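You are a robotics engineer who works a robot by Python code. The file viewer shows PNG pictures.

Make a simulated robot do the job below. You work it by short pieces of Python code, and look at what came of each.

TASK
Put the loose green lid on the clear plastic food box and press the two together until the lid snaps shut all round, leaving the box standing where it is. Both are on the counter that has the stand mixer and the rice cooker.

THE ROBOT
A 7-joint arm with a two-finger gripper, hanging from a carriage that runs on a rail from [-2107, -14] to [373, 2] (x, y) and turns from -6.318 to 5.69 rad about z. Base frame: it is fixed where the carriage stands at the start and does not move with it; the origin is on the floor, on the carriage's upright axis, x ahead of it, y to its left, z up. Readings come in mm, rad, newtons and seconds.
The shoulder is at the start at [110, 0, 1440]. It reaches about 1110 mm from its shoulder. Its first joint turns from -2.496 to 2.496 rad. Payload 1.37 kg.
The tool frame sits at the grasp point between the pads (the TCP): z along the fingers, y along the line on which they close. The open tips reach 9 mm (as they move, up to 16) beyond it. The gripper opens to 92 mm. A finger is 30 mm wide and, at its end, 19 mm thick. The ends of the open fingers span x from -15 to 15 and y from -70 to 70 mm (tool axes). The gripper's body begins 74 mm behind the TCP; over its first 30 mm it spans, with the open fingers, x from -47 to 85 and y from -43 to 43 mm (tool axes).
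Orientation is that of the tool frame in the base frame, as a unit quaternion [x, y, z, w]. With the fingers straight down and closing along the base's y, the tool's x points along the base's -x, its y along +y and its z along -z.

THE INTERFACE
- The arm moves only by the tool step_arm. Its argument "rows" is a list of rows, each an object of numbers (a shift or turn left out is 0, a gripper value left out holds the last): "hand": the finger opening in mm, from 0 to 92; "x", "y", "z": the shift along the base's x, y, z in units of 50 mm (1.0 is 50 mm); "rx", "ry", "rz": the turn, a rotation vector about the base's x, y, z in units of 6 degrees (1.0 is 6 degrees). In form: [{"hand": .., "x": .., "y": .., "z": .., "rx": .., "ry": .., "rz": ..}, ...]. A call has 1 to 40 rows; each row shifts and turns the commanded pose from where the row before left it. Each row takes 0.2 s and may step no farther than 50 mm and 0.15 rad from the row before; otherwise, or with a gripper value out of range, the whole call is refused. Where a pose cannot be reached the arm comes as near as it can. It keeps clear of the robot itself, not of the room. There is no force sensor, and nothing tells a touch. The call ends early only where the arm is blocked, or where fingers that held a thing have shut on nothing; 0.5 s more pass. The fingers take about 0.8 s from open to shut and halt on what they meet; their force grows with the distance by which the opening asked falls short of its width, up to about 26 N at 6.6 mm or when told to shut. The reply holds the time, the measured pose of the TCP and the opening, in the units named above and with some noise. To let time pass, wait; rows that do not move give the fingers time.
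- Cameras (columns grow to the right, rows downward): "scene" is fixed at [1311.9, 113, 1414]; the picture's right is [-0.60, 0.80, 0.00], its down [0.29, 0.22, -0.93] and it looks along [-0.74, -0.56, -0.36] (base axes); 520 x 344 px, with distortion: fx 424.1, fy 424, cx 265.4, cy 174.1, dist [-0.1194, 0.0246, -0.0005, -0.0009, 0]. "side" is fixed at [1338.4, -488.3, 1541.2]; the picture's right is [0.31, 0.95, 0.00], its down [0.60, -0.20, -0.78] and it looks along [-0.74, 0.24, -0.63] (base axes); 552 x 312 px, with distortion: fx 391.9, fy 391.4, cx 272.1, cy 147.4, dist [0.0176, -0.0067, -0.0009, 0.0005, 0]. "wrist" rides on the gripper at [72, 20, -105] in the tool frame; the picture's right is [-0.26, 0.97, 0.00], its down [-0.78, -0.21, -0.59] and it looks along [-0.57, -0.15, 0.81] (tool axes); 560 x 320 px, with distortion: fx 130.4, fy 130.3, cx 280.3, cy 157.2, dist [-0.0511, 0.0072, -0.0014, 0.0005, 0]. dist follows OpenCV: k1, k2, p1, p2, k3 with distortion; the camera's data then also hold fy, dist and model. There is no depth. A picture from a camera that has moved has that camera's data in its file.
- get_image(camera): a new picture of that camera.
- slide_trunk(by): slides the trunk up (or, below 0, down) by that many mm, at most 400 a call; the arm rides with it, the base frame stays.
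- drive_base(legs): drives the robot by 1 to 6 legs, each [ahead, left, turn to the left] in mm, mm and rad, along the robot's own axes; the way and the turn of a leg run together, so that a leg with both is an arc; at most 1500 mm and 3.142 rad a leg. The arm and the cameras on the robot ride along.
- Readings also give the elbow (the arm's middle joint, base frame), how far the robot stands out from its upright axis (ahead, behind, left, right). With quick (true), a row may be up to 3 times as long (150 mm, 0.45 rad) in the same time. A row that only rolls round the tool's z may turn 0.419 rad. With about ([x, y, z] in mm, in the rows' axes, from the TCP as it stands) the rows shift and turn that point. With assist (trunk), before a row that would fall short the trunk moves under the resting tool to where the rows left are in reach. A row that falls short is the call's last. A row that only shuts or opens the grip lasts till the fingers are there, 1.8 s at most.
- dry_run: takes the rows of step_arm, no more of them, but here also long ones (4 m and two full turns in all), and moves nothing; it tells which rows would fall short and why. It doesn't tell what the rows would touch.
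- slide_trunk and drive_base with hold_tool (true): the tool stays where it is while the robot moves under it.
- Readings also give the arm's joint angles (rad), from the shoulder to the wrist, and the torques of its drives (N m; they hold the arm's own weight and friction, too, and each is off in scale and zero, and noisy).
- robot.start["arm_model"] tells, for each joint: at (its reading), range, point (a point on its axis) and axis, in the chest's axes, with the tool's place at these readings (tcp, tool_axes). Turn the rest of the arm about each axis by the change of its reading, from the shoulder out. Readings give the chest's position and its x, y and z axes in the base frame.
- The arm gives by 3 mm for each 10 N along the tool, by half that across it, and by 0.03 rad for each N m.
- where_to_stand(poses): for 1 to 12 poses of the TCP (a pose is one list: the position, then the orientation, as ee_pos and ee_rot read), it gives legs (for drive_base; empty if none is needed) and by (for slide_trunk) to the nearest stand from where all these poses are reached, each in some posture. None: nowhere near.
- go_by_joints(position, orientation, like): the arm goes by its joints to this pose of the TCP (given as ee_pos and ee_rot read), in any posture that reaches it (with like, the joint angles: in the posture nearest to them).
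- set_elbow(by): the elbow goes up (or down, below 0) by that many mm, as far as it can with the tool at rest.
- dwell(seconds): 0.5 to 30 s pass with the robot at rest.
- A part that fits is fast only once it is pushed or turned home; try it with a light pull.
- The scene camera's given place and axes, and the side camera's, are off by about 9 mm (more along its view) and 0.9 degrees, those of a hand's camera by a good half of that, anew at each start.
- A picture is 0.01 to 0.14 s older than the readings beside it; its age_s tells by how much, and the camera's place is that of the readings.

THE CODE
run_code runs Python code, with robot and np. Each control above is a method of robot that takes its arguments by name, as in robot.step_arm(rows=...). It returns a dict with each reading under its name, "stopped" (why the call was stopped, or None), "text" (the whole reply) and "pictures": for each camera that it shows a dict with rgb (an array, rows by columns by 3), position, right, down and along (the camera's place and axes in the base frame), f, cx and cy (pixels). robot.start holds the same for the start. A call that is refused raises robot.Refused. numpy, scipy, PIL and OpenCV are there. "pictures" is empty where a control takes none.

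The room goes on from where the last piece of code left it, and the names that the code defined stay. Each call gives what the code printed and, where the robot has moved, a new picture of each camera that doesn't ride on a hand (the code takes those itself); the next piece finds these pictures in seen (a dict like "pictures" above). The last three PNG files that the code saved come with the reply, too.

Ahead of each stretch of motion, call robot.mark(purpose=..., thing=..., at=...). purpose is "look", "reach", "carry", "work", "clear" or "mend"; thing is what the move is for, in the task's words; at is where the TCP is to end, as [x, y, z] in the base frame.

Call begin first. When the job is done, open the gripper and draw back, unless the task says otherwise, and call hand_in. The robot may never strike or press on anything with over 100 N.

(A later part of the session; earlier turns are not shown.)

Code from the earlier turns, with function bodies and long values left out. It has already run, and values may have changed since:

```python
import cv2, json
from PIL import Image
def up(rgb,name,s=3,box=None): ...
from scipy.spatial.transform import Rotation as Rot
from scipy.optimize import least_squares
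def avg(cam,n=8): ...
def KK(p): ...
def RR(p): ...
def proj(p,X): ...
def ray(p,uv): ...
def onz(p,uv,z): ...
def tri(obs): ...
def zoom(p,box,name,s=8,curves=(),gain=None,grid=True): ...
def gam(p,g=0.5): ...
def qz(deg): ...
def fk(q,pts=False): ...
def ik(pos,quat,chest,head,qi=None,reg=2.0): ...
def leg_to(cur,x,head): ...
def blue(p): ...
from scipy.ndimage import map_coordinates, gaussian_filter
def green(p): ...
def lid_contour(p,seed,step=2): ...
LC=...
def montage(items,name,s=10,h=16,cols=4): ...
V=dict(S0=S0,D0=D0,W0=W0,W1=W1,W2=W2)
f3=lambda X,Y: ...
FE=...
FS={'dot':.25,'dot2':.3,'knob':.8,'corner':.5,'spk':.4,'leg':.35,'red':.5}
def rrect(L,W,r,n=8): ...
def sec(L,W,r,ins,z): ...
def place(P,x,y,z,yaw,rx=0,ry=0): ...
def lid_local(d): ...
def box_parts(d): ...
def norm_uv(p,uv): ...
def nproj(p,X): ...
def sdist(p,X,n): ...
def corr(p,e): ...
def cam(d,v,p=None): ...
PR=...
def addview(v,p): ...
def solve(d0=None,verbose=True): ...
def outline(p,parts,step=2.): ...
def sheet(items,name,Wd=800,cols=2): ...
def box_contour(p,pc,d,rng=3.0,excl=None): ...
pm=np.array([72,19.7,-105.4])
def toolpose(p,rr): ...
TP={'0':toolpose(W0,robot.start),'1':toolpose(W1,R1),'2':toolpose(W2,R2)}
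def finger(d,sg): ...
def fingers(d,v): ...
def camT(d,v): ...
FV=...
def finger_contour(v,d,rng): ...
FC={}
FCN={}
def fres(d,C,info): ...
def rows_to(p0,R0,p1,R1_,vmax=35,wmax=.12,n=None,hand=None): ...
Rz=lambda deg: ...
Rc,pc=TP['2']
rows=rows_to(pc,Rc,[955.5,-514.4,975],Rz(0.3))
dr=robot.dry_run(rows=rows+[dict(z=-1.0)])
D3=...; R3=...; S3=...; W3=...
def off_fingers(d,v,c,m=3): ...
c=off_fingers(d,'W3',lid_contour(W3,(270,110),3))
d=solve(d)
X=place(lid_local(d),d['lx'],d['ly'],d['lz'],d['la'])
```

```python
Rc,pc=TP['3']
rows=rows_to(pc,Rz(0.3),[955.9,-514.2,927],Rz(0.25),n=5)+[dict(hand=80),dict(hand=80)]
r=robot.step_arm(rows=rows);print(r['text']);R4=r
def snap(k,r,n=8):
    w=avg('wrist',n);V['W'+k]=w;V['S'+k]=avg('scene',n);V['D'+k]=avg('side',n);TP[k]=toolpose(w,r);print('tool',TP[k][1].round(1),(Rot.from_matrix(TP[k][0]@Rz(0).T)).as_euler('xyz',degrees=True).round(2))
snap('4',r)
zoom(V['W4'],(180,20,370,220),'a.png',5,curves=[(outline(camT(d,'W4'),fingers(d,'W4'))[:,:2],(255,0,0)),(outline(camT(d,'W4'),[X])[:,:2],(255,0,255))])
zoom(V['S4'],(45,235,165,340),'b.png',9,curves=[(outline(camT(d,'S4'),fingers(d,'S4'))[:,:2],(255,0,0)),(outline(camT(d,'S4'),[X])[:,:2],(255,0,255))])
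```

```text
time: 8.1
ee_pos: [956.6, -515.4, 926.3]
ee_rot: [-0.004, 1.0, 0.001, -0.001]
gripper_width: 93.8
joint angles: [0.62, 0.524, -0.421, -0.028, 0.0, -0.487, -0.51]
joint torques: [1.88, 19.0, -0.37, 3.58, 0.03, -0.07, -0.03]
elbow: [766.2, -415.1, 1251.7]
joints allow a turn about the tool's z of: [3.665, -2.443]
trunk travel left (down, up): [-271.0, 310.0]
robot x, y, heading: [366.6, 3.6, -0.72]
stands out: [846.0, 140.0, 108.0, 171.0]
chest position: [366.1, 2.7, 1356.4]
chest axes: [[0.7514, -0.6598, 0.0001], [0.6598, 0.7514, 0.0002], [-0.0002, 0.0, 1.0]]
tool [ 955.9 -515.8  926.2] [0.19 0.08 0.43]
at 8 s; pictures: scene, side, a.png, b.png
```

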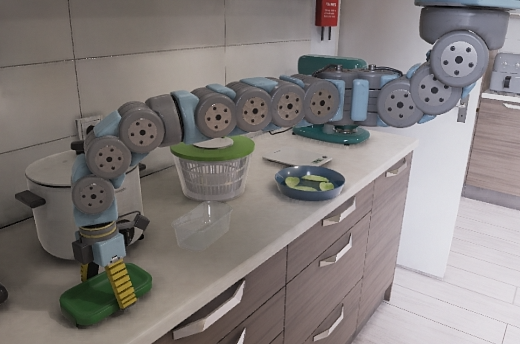

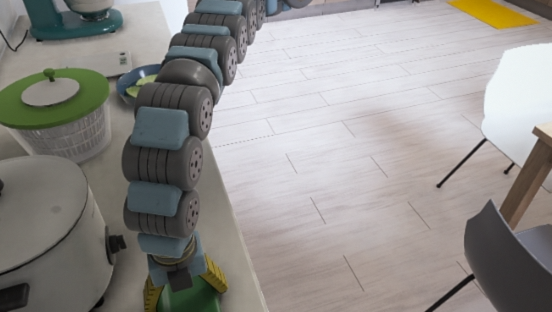

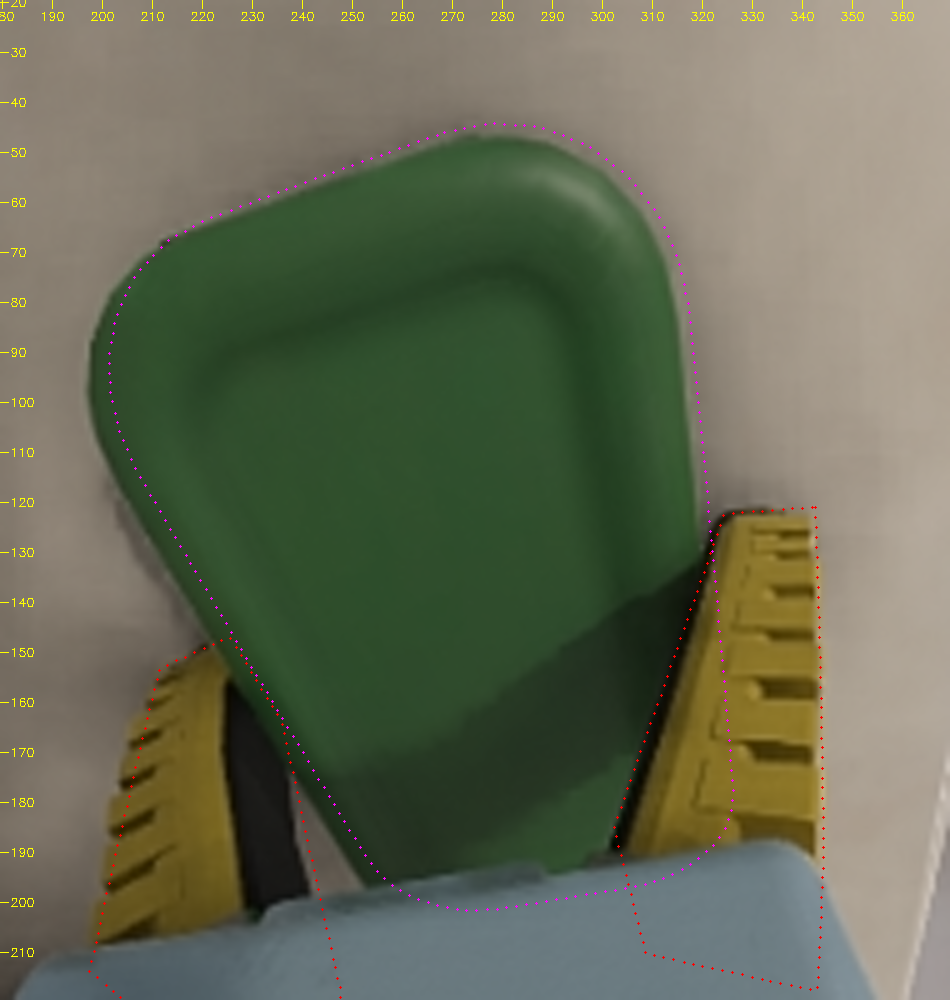

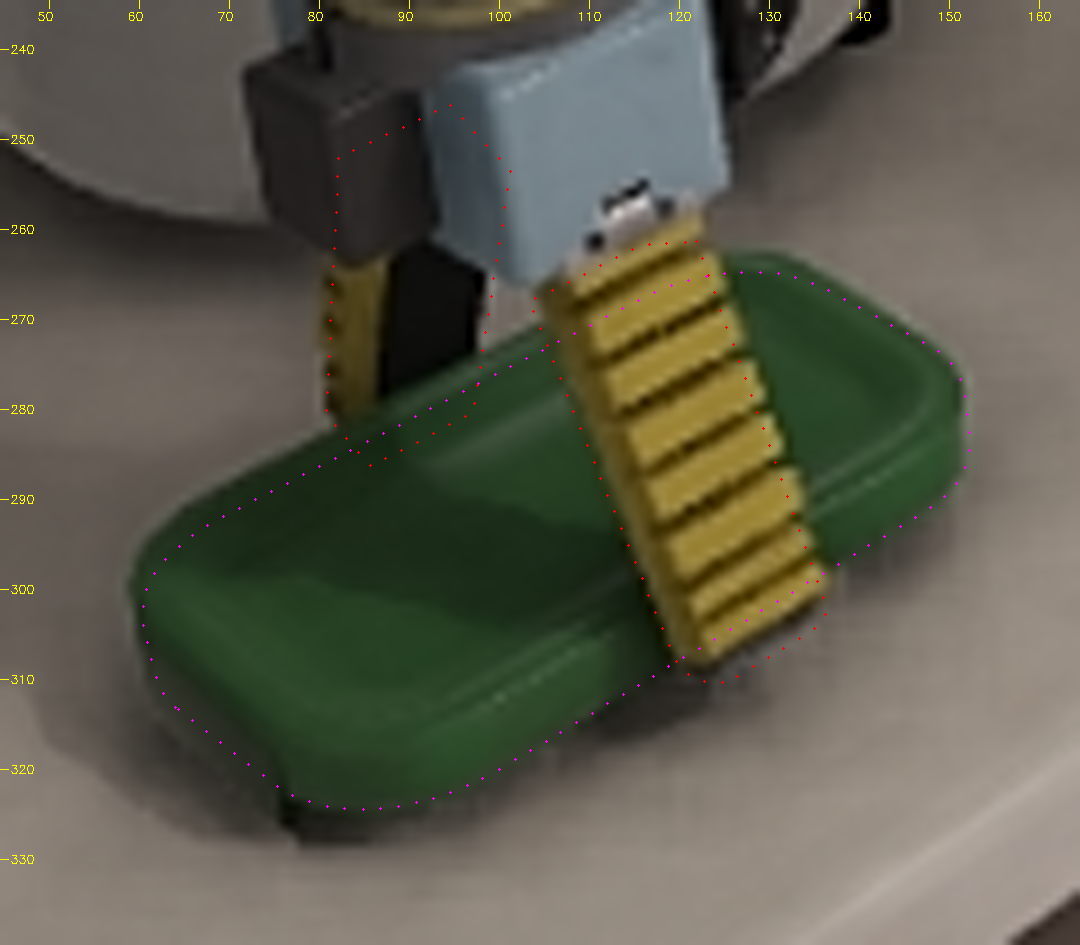

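```python
def dark_or_yellow_near(p,c,m=2.5):
    a=p['f32'];ye=((a[...,0]>a[...,2]*1.7)&(a[...,0]>50)).astype(np.uint8);bl=(a[...,2]>a[...,0]*1.1)&(a[...,2]>a[...,1]*.98)
    dt=cv2.distanceTransform((1-(ye|bl)).astype(np.uint8),cv2.DIST_L2,3);return map_coordinates(dt,[c[:,1],c[:,0]],order=1)<m
def fit_lid(k,x0,views='WSD',show=True,seeds=None,gates=(5,2,1.2),drop=None):
    L=lid_local(d);x=np.array(x0,float);O={}
    for a in views:
        v=a+k;ct=camT(d,v);g=green(V[v]);uv=proj(ct,place(np.array([[s,t,0] for s in(-55,55,-30,30,0) for t in(0,15,-15)]),*x));cs=[];H,Wd=g.shape
        for u in uv:
            if not(0<=u[0]<Wd and 0<=u[1]<H):continue
            try: c=lid_contour(V[v],u,2)
            except AssertionError: continue
            if len(c) and not any(len(c)==len(e) and np.allclose(c,e) for e in cs): cs.append(c)
        if not cs: continue
        c=np.vstack(cs);c=off_fingers(d,v,c,2.5);c=c[~dark_or_yellow_near(V[v],c)]
        if drop and a in drop: c=c[~drop[a](c[:,0],c[:,1])]
        O[v]=(ct,c,norm_uv(V[v],c))
    for gate in gates:
        M={v:np.abs(sdist(ct,place(L,*x),n))<gate for v,(ct,c,n) in O.items()}
        f=lambda x:np.concatenate([sdist(ct,place(L,*x),n[M[v]]) for v,(ct,c,n) in O.items() if M[v].any()]+[(x-x0)*.01])
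        s=least_squares(f,x,loss='soft_l1',f_scale=.25);x=s.x
    sd=np.sqrt(np.diag(np.linalg.inv(s.jac.T@s.jac)))*.4
    R,t=TP[k];Rl=Rot.from_euler('xyz',[x[4],x[5],x[3]],degrees=True).as_matrix();Rb=R@Rz(0).T
    print(views,'lid x,y,z,yaw,rx,ry',x.round(2),'sd',sd.round(2),{v:(int(M[v].sum()),round(float(np.std(sdist(ct,place(L,*x),n[M[v]]))),2)) for v,(ct,c,n) in O.items() if M[v].any()})
    print('   in hand',(Rb.T@(x[:3]-t)).round(2),Rot.from_matrix(Rb.T@Rl).as_euler('xyz',degrees=True).round(2))
    if show:
        it=[]
        for v,(ct,c,n) in O.items():
            o=outline(ct,[place(L,*x)])[:,:2];H,Wd=V[v]['rgb'].shape[:2];b=(max(0,int(o[:,0].min())-12),max(0,int(o[:,1].min())-15),min(Wd,int(o[:,0].max())+14),min(H,int(o[:,1].max())+18)))
            it.append((gam(V[v],.7),b,[(o,(255,0,255)),(c[M[v]],(0,0,255))],None))
        sheet(it,'fit.png',640,len(it))
    return x
x4=fit_lid('4',[956,-516,933,.3,-3,0]);_=fit_lid('4',x4,'W',False);_=fit_lid('4',x4,'S',False)
```

```text
Traceback (most recent call last):
  File "code18", line 29
    o=outline(ct,[place(L,*x)])[:,:2];H,Wd=V[v]['rgb'].shape[:2];b=(max(0,int(o[:,0].min())-12),max(0,int(o[:,1].min())-15),min(Wd,int(o[:,0].max())+14),min(H,int(o[:,1].max())+18)))
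                                                                                                                                                                                     ^
SyntaxError: unmatched ')'
at 8 s; pictures: none, as the robot has not moved
```

```python
def robot_near(p,c,m=2.5):
    a=p['f32'];ye=((a[...,0]>a[...,2]*1.7)&(a[...,0]>50)&(a[...,0]>a[...,1])).astype(np.uint8);bl=(a[...,2]>a[...,0]*1.1)&(a[...,2]>a[...,1]*.98)
    dt=cv2.distanceTransform((1-(ye|bl)).astype(np.uint8),cv2.DIST_L2,3);return map_coordinates(dt,[c[:,1],c[:,0]],order=1)<m
def fit_lid(k,x0,views='WSD',show=True,gates=(5,2,1.2),drop=None):
    L=lid_local(d);x=np.array(x0,float);x0=x.copy();O={}
    for a in views:
        v=a+k;ct=camT(d,v);g=green(V[v]);uv=proj(ct,place(np.array([[s,t,0] for s in(-65,65,-30,30,0) for t in(0,35,-35)]),*x));cs=[];H,Wd=g.shape
        for u in uv:
            if not(0<=u[0]<Wd and 0<=u[1]<H):continue
            try: c=lid_contour(V[v],u,2)
            except (AssertionError,IndexError): continue
            if len(c) and not any(len(c)==len(e) and np.allclose(c,e) for e in cs): cs.append(c)
        if not cs: continue
        c=np.vstack(cs);c=off_fingers(d,v,c,2.5)
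        if not len(c): continue
        c=c[~robot_near(V[v],c)]
        if drop and a in drop: c=c[~drop[a](c[:,0],c[:,1])]
        if len(c): O[v]=(ct,c,norm_uv(V[v],c))
    for gate in gates:
        M={v:np.abs(sdist(ct,place(L,*x),n))<gate for v,(ct,c,n) in O.items()}
        f=lambda x:np.concatenate([sdist(ct,place(L,*x),n[M[v]]) for v,(ct,c,n) in O.items() if M[v].any()]+[(x-x0)*.01])
        s=least_squares(f,x,loss='soft_l1',f_scale=.25);x=s.x
    sd=np.sqrt(np.diag(np.linalg.inv(s.jac.T@s.jac)))*.4
    R,t=TP[k];Rl=Rot.from_euler('xyz',[x[4],x[5],x[3]],degrees=True).as_matrix();Rb=R@Rz(0).T
    print(views,'lid x,y,z,yaw,rx,ry',x.round(2),'sd',sd.round(2),{v:(int(M[v].sum()),round(float(np.std(sdist(ct,place(L,*x),n[M[v]]))),2)) for v,(ct,c,n) in O.items() if M[v].any()})
    print('   in hand',(Rb.T@(x[:3]-t)).round(2),Rot.from_matrix(Rb.T@Rl).as_euler('xyz',degrees=True).round(2))
    if show:
        it=[]
        for v,(ct,c,n) in O.items():
            o=outline(ct,[place(L,*x)])[:,:2];H,Wd=V[v]['rgb'].shape[:2];lo=o.min(0).astype(int);hi=o.max(0).astype(int)
            b=(max(0,lo[0]-12),max(0,lo[1]-15),min(Wd,hi[0]+14),min(H,hi[1]+22))
            it.append((gam(V[v],.7),b,[(o,(255,0,255)),(c[M[v]],(0,0,255))],None))
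        sheet(it,'fit.png',640,len(it))
    return x
np.set_printoptions(suppress=True)
x4=fit_lid('4',[956,-516,933,.3,-3,0]);_=fit_lid('4',x4,'W',False);_=fit_lid('4',x4,'S',False)
```

```text
WSD lid x,y,z,yaw,rx,ry [ 956.91 -515.26  933.47    0.05   -4.88    0.05] sd [0.05 0.13 0.14 0.13 0.23 0.16] {'W4': (129, 0.22), 'S4': (62, 0.36), 'D4': (8, 0.2)}
   in hand [1.03 0.56 7.24] [-5.07 -0.03 -0.38]
W lid x,y,z,yaw,rx,ry [ 956.95 -515.4   932.97   -0.18   -5.07    0.45] sd [0.06 0.36 0.4  0.14 1.12 0.28] {'W4': (129, 0.2)}
   in hand [1.07 0.42 6.75] [-5.26  0.37 -0.62]
S lid x,y,z,yaw,rx,ry [ 956.56 -514.03  934.61   -0.23   -4.96    0.36] sd [1.26 2.25 1.82 0.6  0.4  0.35] {'S4': (64, 0.23)}
   in hand [0.69 1.8  8.37] [-5.14  0.27 -0.67]
at 8 s; pictures: fit.png
```

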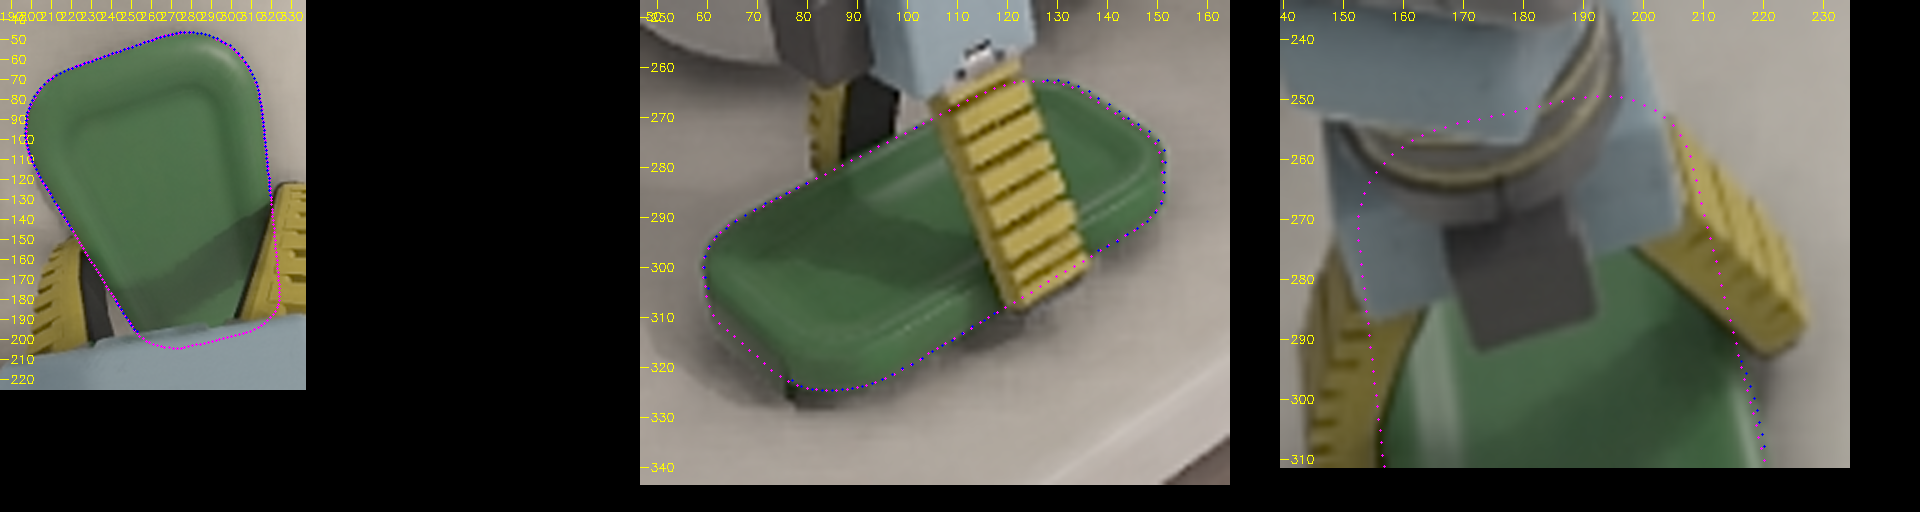

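```python
robot.mark(purpose='carry',thing='green lid',at=[664,-541,968])
r=robot.slide_trunk(by=15);print(r['text']);snap('5',r)
x5=fit_lid('5',x4+[0,0,15,0,0,0],gates=(10,4,2,1.2))
```

```text
time: 9.5
ee_pos: [956.0, -514.7, 938.8]
ee_rot: [-0.003, 1.0, -0.001, 0.0]
gripper_width: 80.3
joint angles: [0.621, 0.524, -0.422, -0.028, 0.0, -0.487, -0.504]
joint torques: [1.37, 20.33, -2.68, 5.55, 0.47, -0.59, -0.08]
elbow: [769.8, -411.7, 1268.1]
trunk travel left (down, up): [-287.0, 294.0]
robot x, y, heading: [366.6, 3.6, -0.72]
stands out: [846.0, 140.0, 108.0, 172.0]
chest position: [366.7, 2.1, 1369.5]
chest axes: [[0.7514, -0.6599, 0.0], [0.6599, 0.7514, 0.0], [0.0, 0.0, 1.0]]
stopped: the held thing left the tool; the commanded pose is now the measured one
tool [ 955.9 -514.6  939.8] [-0.06  0.01  0.33]
WSD lid x,y,z,yaw,rx,ry [ 956.73 -508.59  935.93    0.04  -10.49   -0.03] sd [0.06 0.17 0.18 0.13 0.36 0.19] {'W5': (134, 0.22), 'S5': (72, 0.43), 'D5': (10, 0.16)}
   in hand [ 0.88  5.97 -3.9 ] [-10.43  -0.04  -0.29]
at 9 s; pictures: scene, side, fit.png
```

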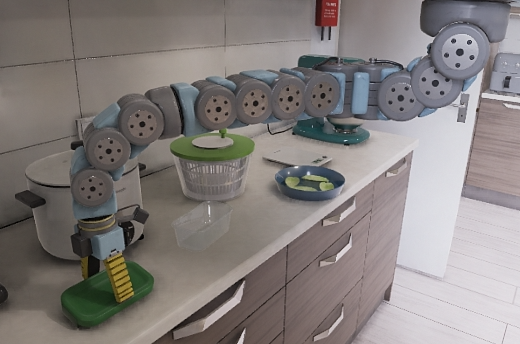

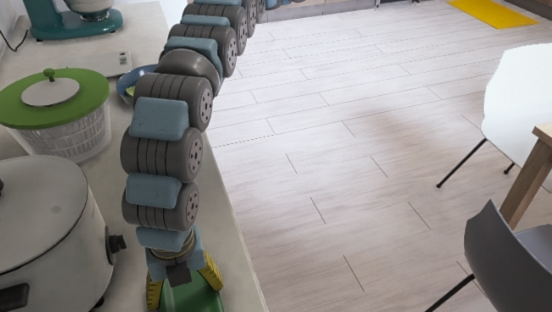

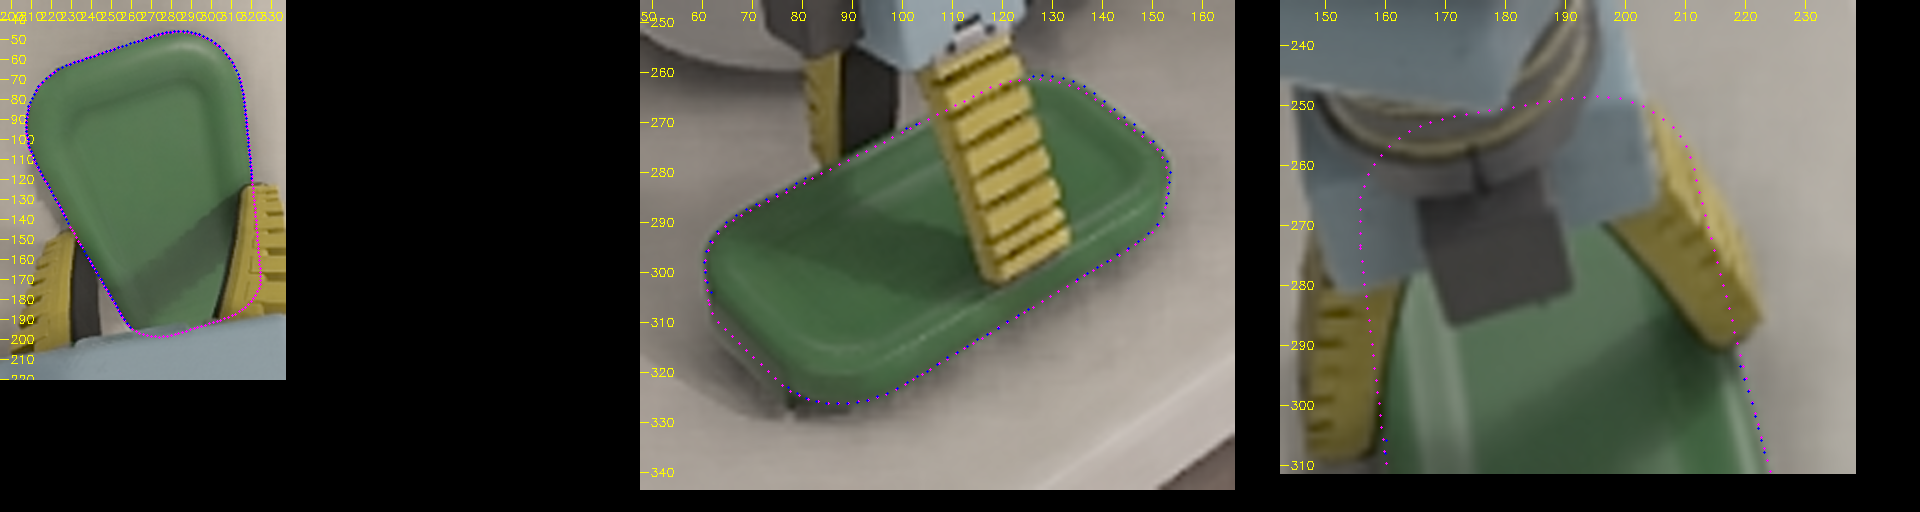

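```python
def rectify(k,xpl=13.3,s=7,lidx=None):
    v='W'+k;R,t=TP[k];ys=np.arange(-80,80,1/s);zs=np.arange(-50,25,1/s);Y,Z=np.meshgrid(ys,zs)
    uv=proj(camT(d,v),np.c_[np.full(Y.size,xpl),Y.ravel(),Z.ravel()]@R.T+t).astype(np.float32)
    a=cv2.remap(gam(V[v],.7)['f32'].astype(np.float32),uv[:,0].reshape(Y.shape),uv[:,1].reshape(Y.shape),cv2.INTER_CUBIC).clip(0,255).astype(np.uint8).copy()
    for y in range(-70,80,10):
        cv2.putText(a,str(y),(int((y+80)*s)-10,12),0,.4,(255,0,0),1)
        for z in range(-40,25,10): cv2.drawMarker(a,(int((y+80)*s),int((z+50)*s)),(255,0,0),0,5)
    for z in range(-40,25,10): cv2.putText(a,str(z),(2,int((z+50)*s)+4),0,.4,(255,0,0),1)
    if lidx is not None:
        w=d['lW']/2;e=d['le'];P=np.array([[0,-w,-d['lh']],[0,-w,-e],[0,-w+.3*e,-.3*e],[0,-w+e,0],[0,w-e,0],[0,w-.3*e,-.3*e],[0,w,-e],[0,w,-d['lh']]]);Q=(place(P,*lidx)-t)@R
        cv2.polylines(a,[np.c_[(Q[:,1]+80)*s,(Q[:,2]+50)*s].astype(np.int32)],True,(255,0,255),1)
    return a
Image.fromarray(np.vstack([rectify('3'),rectify('4',lidx=x4),rectify('5',lidx=x5)])).save('a.png')
sheet([(gam(V[v],.7),(135,240,240,312),[],None) for v in('D3','D4','D5')]+[(gam(V[v],.7),(70,230,160,320),[],None) for v in('S3','S4','S5')],'b.png',640,3)
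```

```text
at 9 s; pictures: a.png, b.png
```

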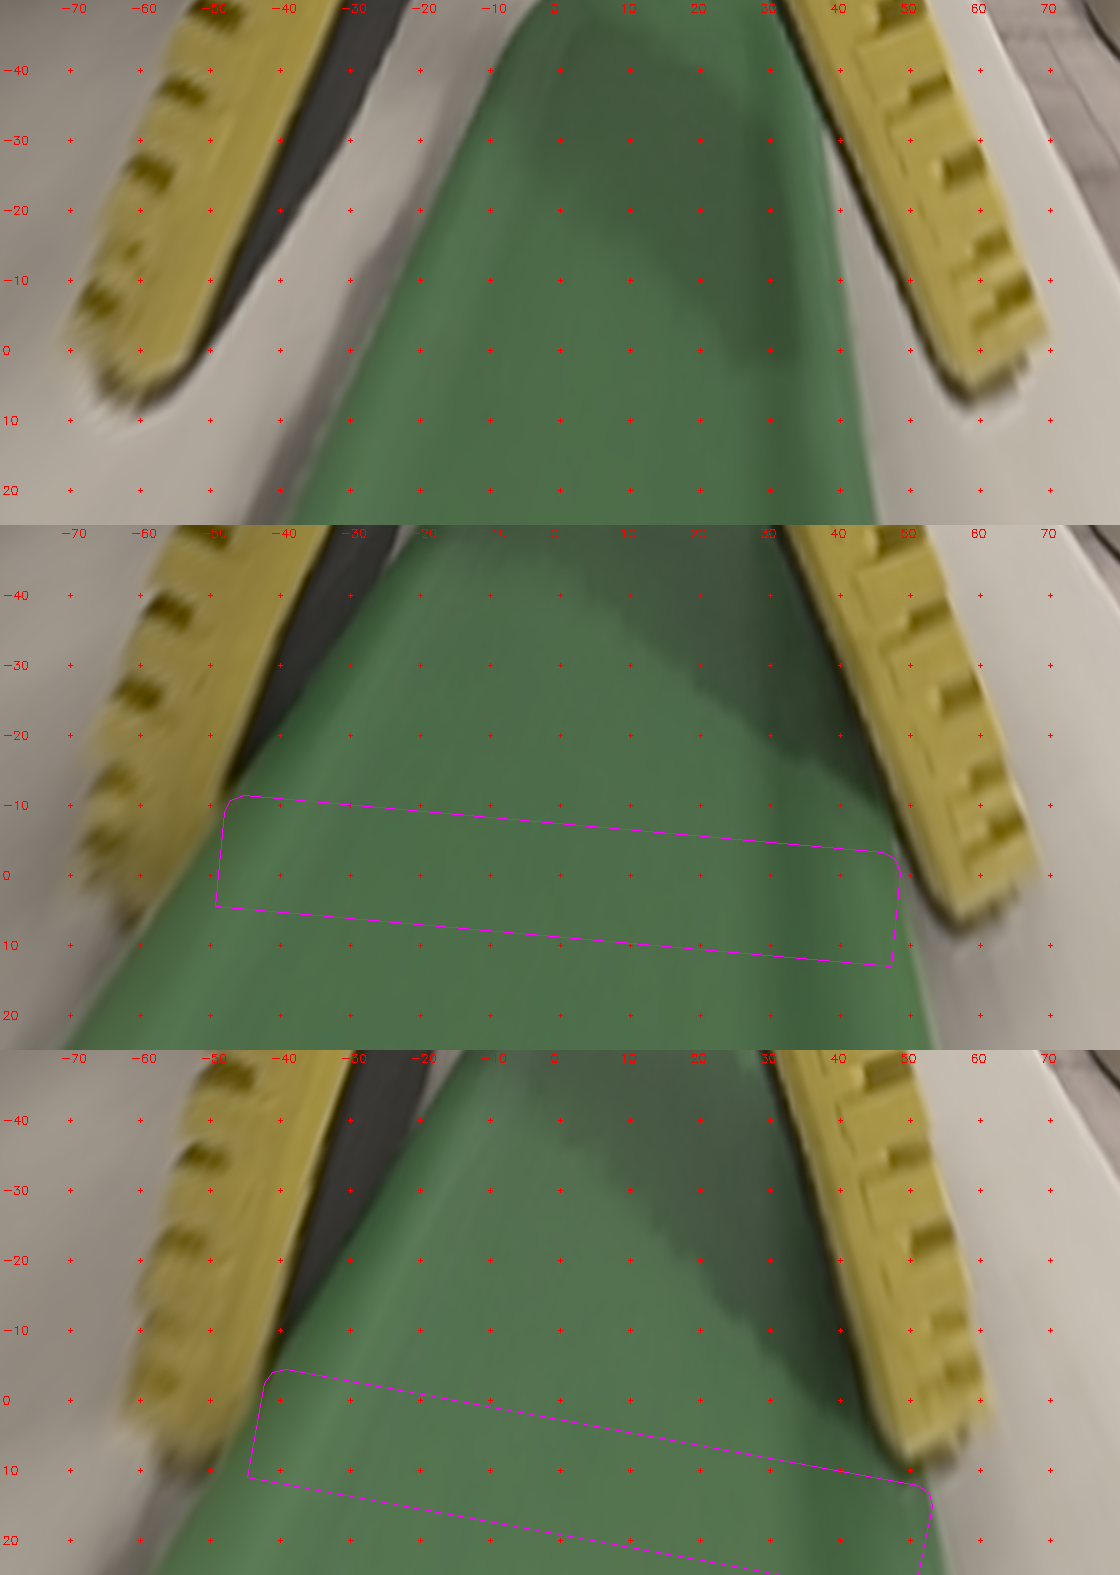

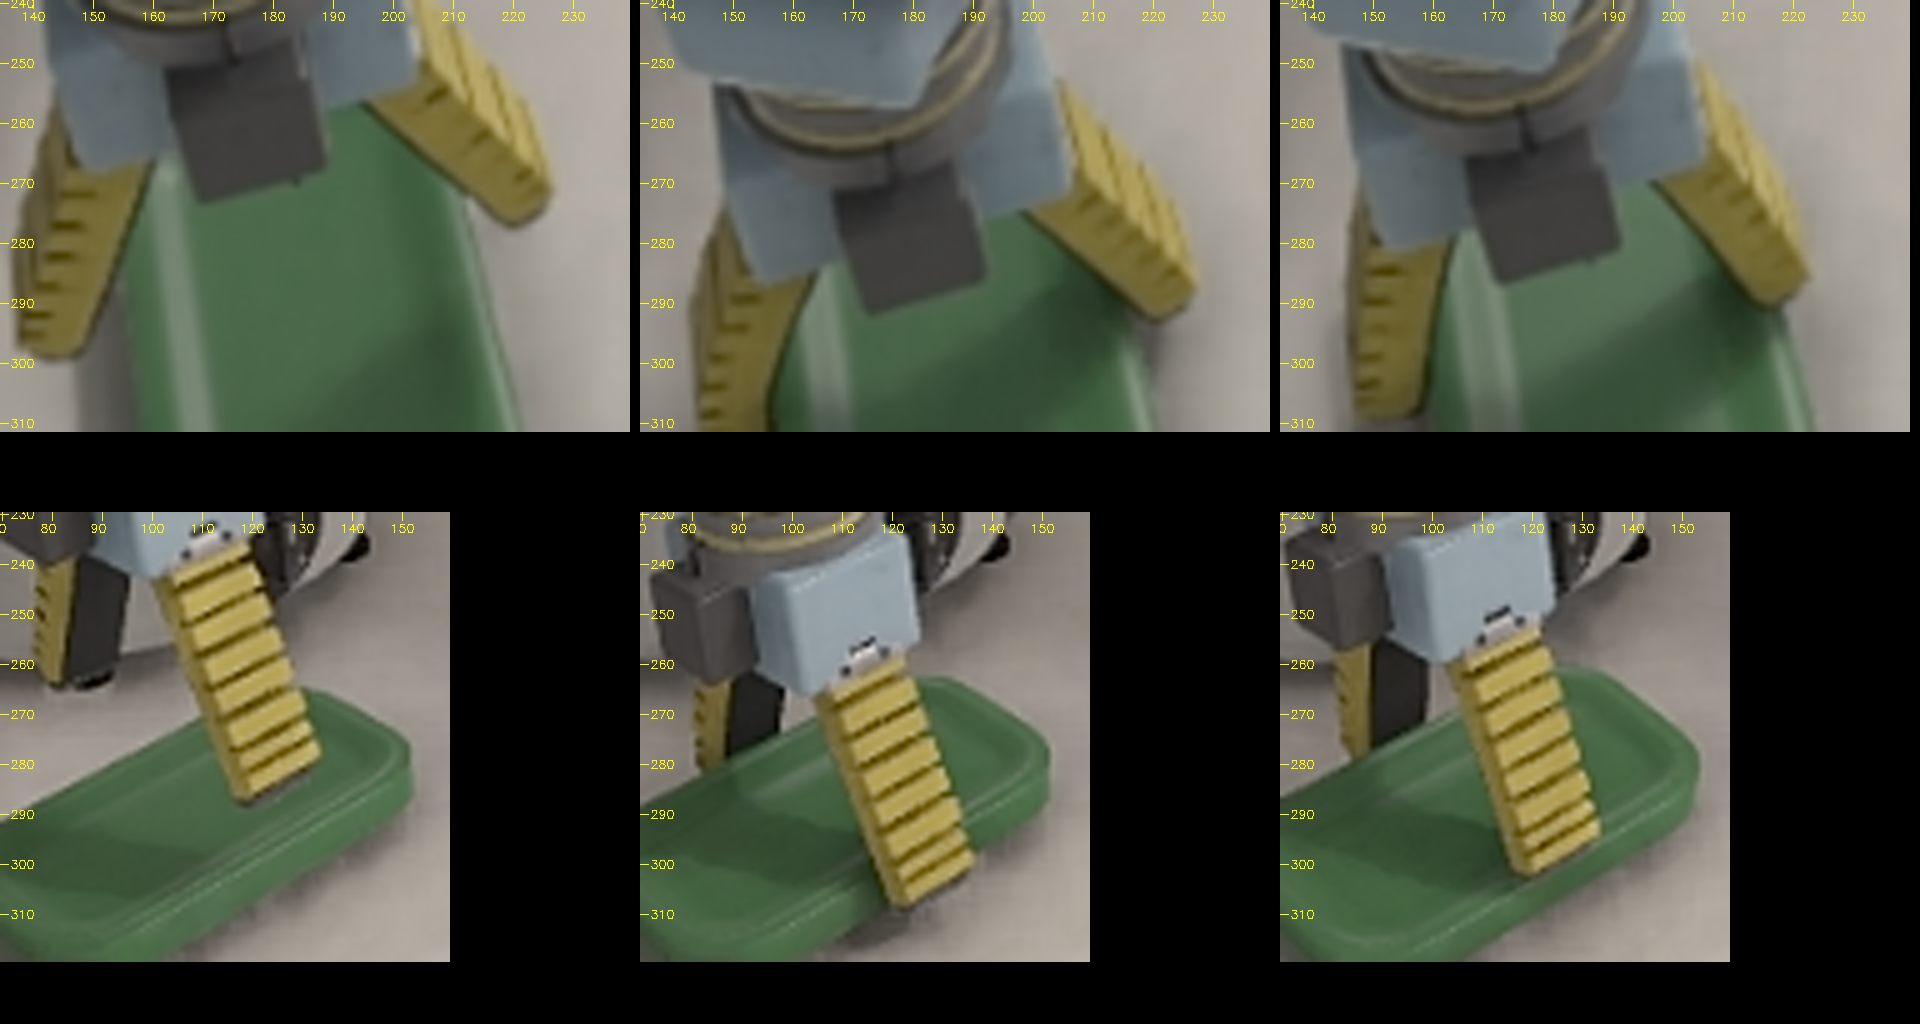

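```python
robot.mark(purpose='mend',thing='green lid',at=[956.5,-512.5,922])
r=robot.step_arm(rows=[dict(hand=92,y=2/50,x=.5/50),dict(hand=92)]);print(r['text']);snap('6',r)
x6=fit_lid('6',[956.7,-512.6,931.5,0,0,0],gates=(10,4,2,1.2));_=fit_lid('6',x6,'W',False)
Image.fromarray(rectify('6',lidx=x6)).save('a.png')
```

```text
time: 10.0
ee_pos: [957.3, -514.1, 940.3]
ee_rot: [-0.003, 1.0, -0.001, 0.0]
gripper_width: 91.7
joint angles: [0.627, 0.525, -0.428, -0.03, 0.002, -0.487, -0.499]
joint torques: [1.9, 21.19, -2.64, 6.62, 0.49, -0.28, -0.03]
elbow: [766.7, -409.7, 1267.6]
joints allow a turn about the tool's z of: [3.665, -2.443]
trunk travel left (down, up): [-287.0, 294.0]
robot x, y, heading: [366.6, 3.6, -0.72]
stands out: [845.0, 140.0, 108.0, 173.0]
chest position: [366.7, 2.1, 1369.5]
chest axes: [[0.7514, -0.6599, 0.0], [0.6599, 0.7514, 0.0], [0.0, 0.0, 1.0]]
tool [ 956.8 -513.   940.2] [-0.07  0.05  0.34]
WSD lid x,y,z,yaw,rx,ry [ 957.3  -514.39  931.47   -0.01    0.24    0.24] sd [0.06 0.09 0.12 0.11 0.18 0.12] {'W6': (152, 0.16), 'S6': (64, 0.42), 'D6': (12, 0.41)}
   in hand [ 0.49 -1.37 -8.77] [ 0.31  0.18 -0.36]
W lid x,y,z,yaw,rx,ry [ 957.3  -514.21  931.13    0.06   -0.4     0.18] sd [0.06 0.21 0.26 0.13 0.66 0.16] {'W6': (152, 0.16)}
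   in hand [ 0.49 -1.18 -9.11] [-0.33  0.12 -0.29]
at 10 s; pictures: scene, side, fit.png, a.png
```

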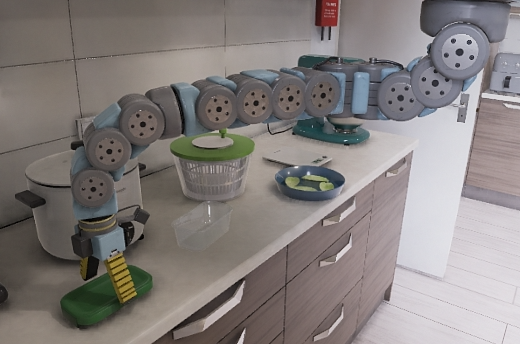

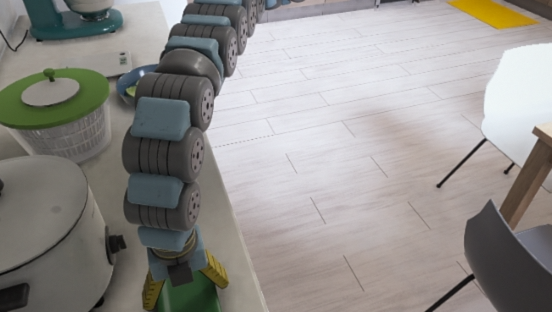

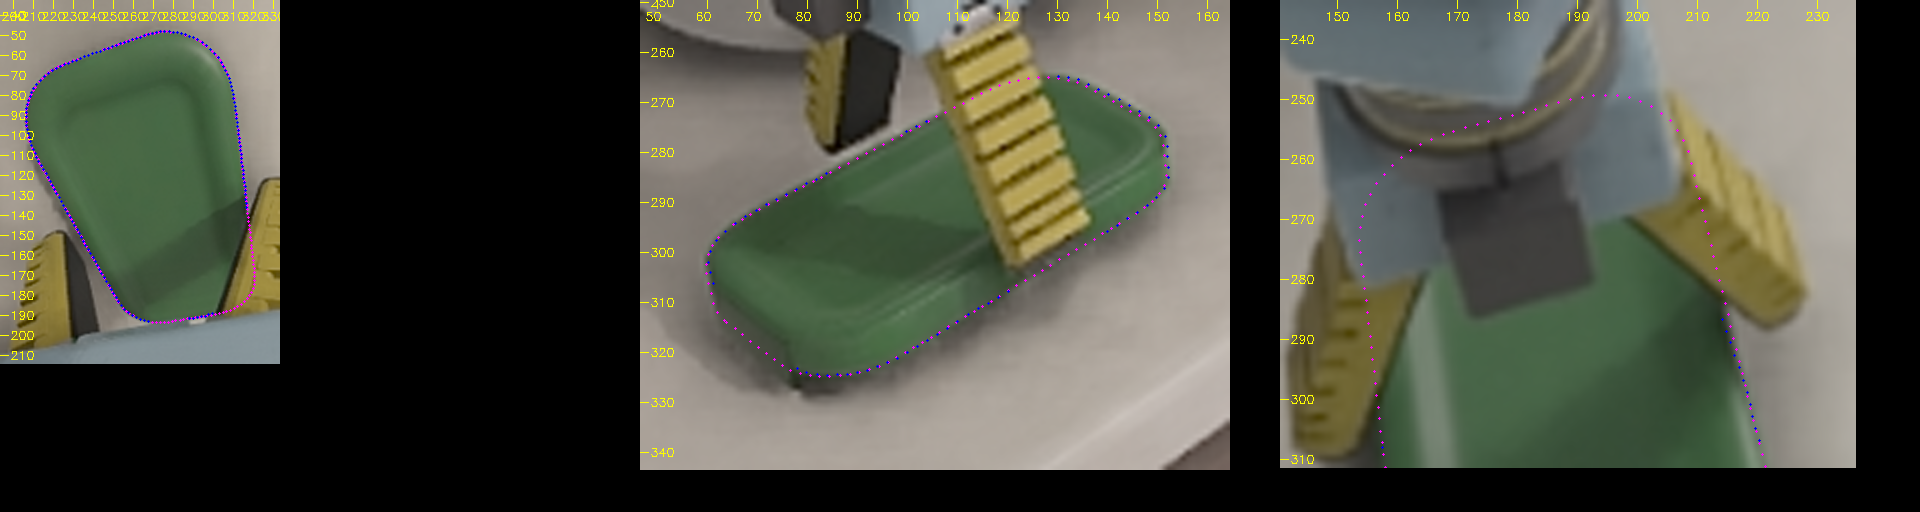

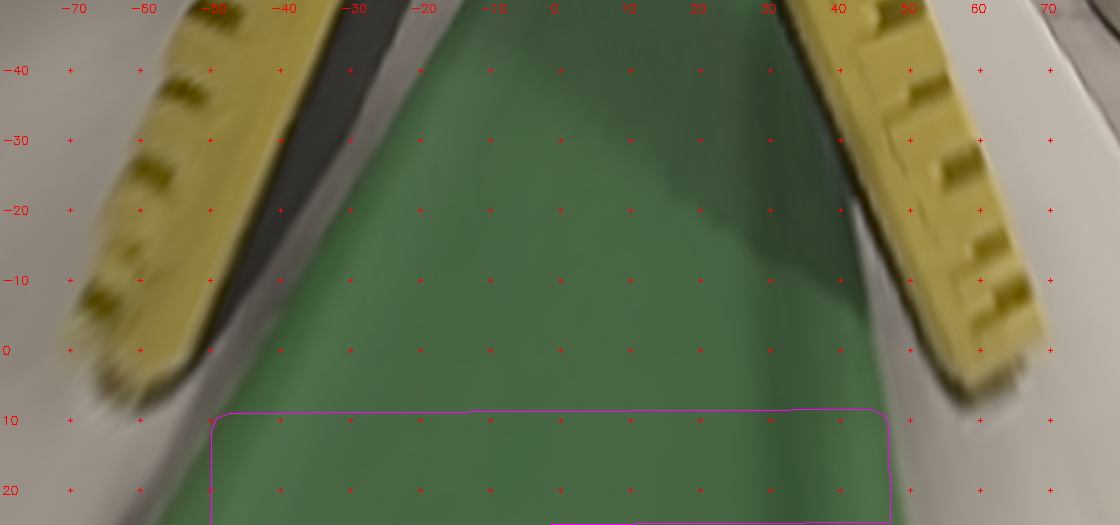

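```python
c=cam(d,'S0');dd=ray(c,[(77.6,327.3)])[0];print('flap corner',c['position']+dd*(d['lx']+84.5-c['position'][0])/dd[0])
c=cam(d,'W0');dd=ray(c,[(154.3,159.6)])[0];print('flap corner',c['position']+dd*(d['lx']-84.5-c['position'][0])/dd[0])
r=robot.step_arm(rows=[dict(y=-1.0/50,x=.4/50,z=-4/50,rz=-.3/6),dict(z=-5/50),dict(z=-4/50),dict(z=-3/50),dict(z=-2/50),dict(z=-1/50)]);print(r['text']);snap('7',r)
x7=fit_lid('7',x6,gates=(10,4,2,1.2));_=fit_lid('7',x7,'W',False)
Image.fromarray(rectify('7',lidx=x7)).save('a.png')
```

```text
flap corner [1040.43454926 -489.22921807  906.78206818]
flap corner [ 871.43454926 -484.93599139  909.50021865]
time: 11.4
ee_pos: [958.5, -513.5, 922.5]
ee_rot: [-0.004, 1.0, 0.001, 0.0]
gripper_width: 94.6
joint angles: [0.588, 0.515, -0.4, -0.031, -0.019, -0.476, -0.515]
joint torques: [1.69, 10.57, -2.43, -1.34, 0.19, 0.28, -0.08]
elbow: [774.3, -410.1, 1254.6]
joints allow a turn about the tool's z of: [3.665, -2.443]
trunk travel left (down, up): [-287.0, 294.0]
robot x, y, heading: [366.6, 3.6, -0.72]
stands out: [847.0, 140.0, 107.0, 166.0]
chest position: [367.0, 1.9, 1369.7]
chest axes: [[0.7514, -0.6599, 0.0004], [0.6599, 0.7514, 0.0001], [-0.0003, 0.0002, 1.0]]
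tool [ 958.  -513.7  923.4] [0.12 0.02 0.39]
WSD lid x,y,z,yaw,rx,ry [ 957.57 -513.89  931.66    0.09    0.97   -0.  ] sd [0.05 0.11 0.14 0.12 0.22 0.17] {'W7': (132, 0.21), 'S7': (62, 0.42), 'D7': (7, 0.23)}
   in hand [-0.4  -0.13  8.21] [ 0.85 -0.02 -0.3 ]
W lid x,y,z,yaw,rx,ry [ 957.52 -513.47  930.72    0.12   -0.5     0.2 ] sd [0.07 0.3  0.44 0.14 0.95 0.24] {'W7': (132, 0.19)}
   in hand [-0.44  0.28  7.27] [-0.62  0.17 -0.27]
at 11 s; pictures: scene, side, fit.png, a.png
```

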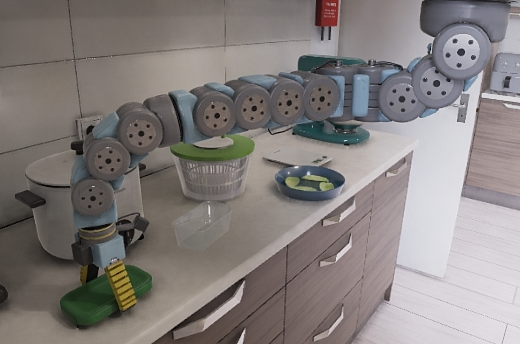

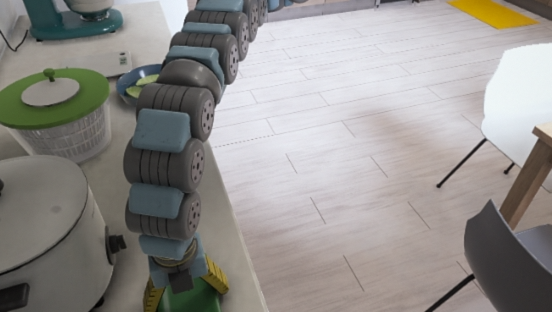

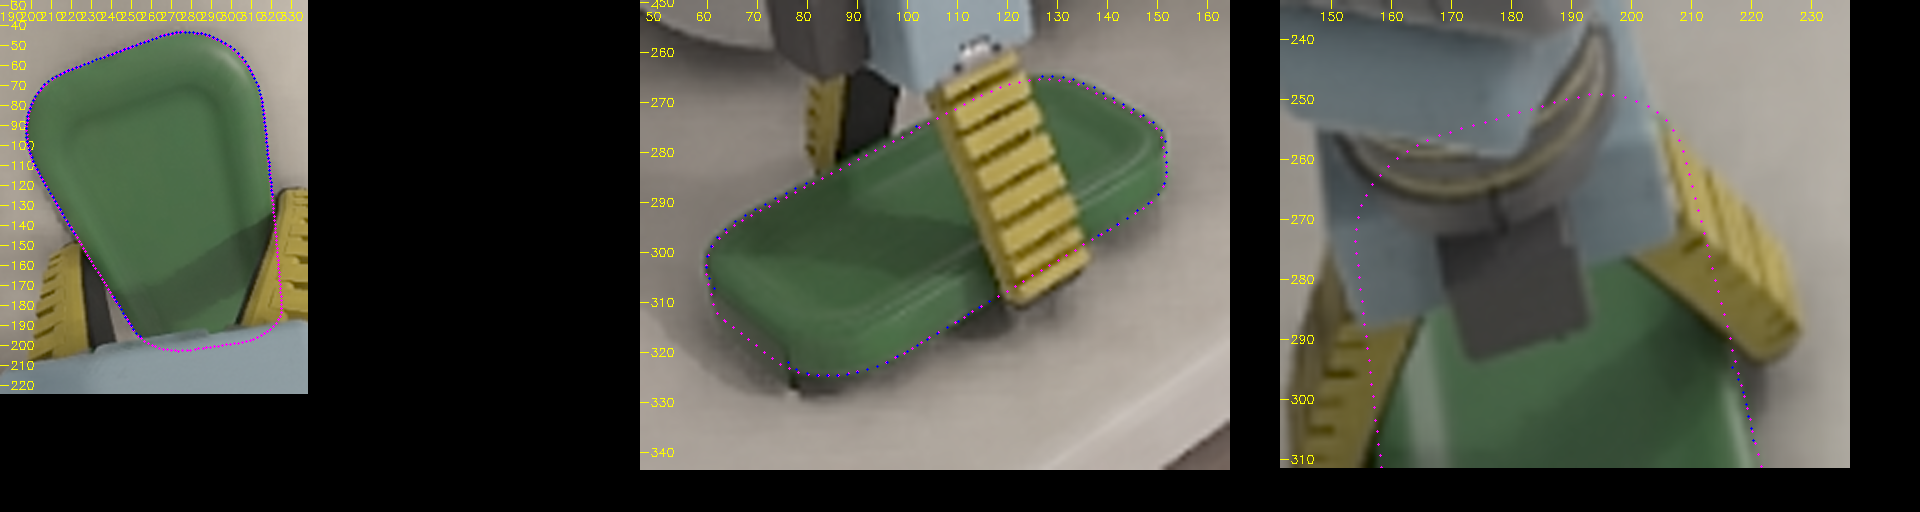

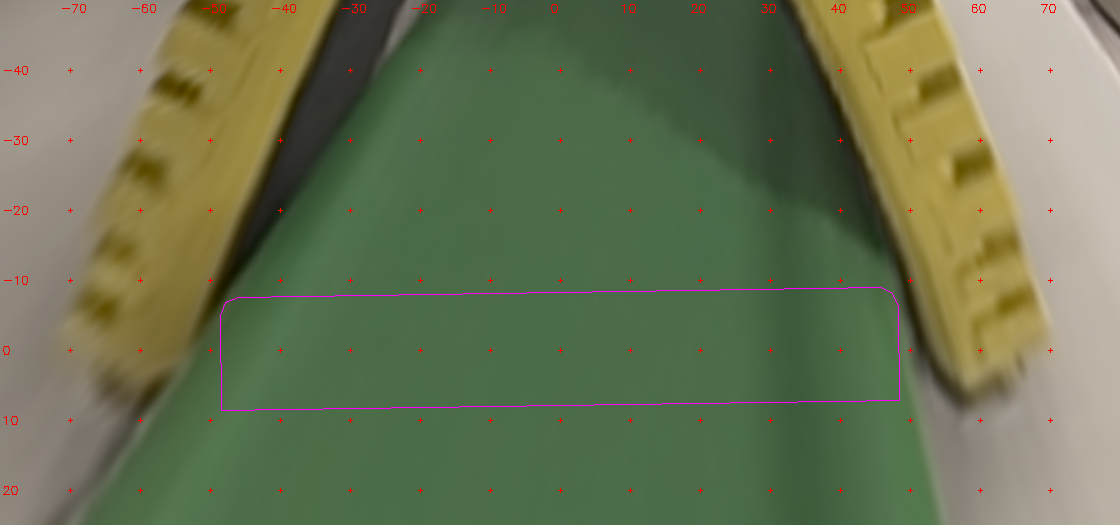

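```python
r=robot.step_arm(rows=[dict(z=-2.5/50),dict(z=-2/50),dict(z=-1.5/50),dict(hand=70),dict(hand=70)]);print(r['text']);snap('8',r)
x8=fit_lid('8',x7,gates=(10,4,2,1.2));_=fit_lid('8',x8,'W',False)
Image.fromarray(rectify('8',lidx=x8)).save('a.png')
```

```text
time: 12.6
ee_pos: [957.9, -514.0, 919.8]
ee_rot: [-0.002, 1.0, 0.0, 0.002]
gripper_width: 97.5
joint angles: [0.588, 0.513, -0.4, -0.033, -0.021, -0.473, -0.51]
joint torques: [1.32, 4.32, -1.85, -5.67, 0.08, 0.19, -0.17]
elbow: [768.4, -412.6, 1254.4]
joints allow a turn about the tool's z of: [3.665, -2.443]
trunk travel left (down, up): [-287.0, 294.0]
robot x, y, heading: [366.6, 3.6, -0.72]
stands out: [847.0, 140.0, 107.0, 166.0]
chest position: [367.2, 1.8, 1369.5]
chest axes: [[0.7514, -0.6599, 0.0006], [0.6599, 0.7514, 0.0001], [-0.0005, 0.0003, 1.0]]
tool [ 958.1 -514.3  920.7] [ 0.02 -0.19  0.17]
WSD lid x,y,z,yaw,rx,ry [ 957.26 -514.28  932.04    0.06    0.13    0.19] sd [0.05 0.1  0.12 0.11 0.19 0.14] {'W8': (132, 0.21), 'S8': (62, 0.23), 'D8': (6, 0.26)}
   in hand [-0.76  0.06 11.36] [ 0.11  0.37 -0.12]
W lid x,y,z,yaw,rx,ry [ 957.24 -514.22  931.77    0.02   -0.19    0.25] sd [0.06 0.28 0.44 0.13 0.88 0.25] {'W8': (132, 0.21)}
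   in hand [-0.77  0.12 11.09] [-0.21  0.44 -0.15]
at 13 s; pictures: scene, side, fit.png, a.png
```

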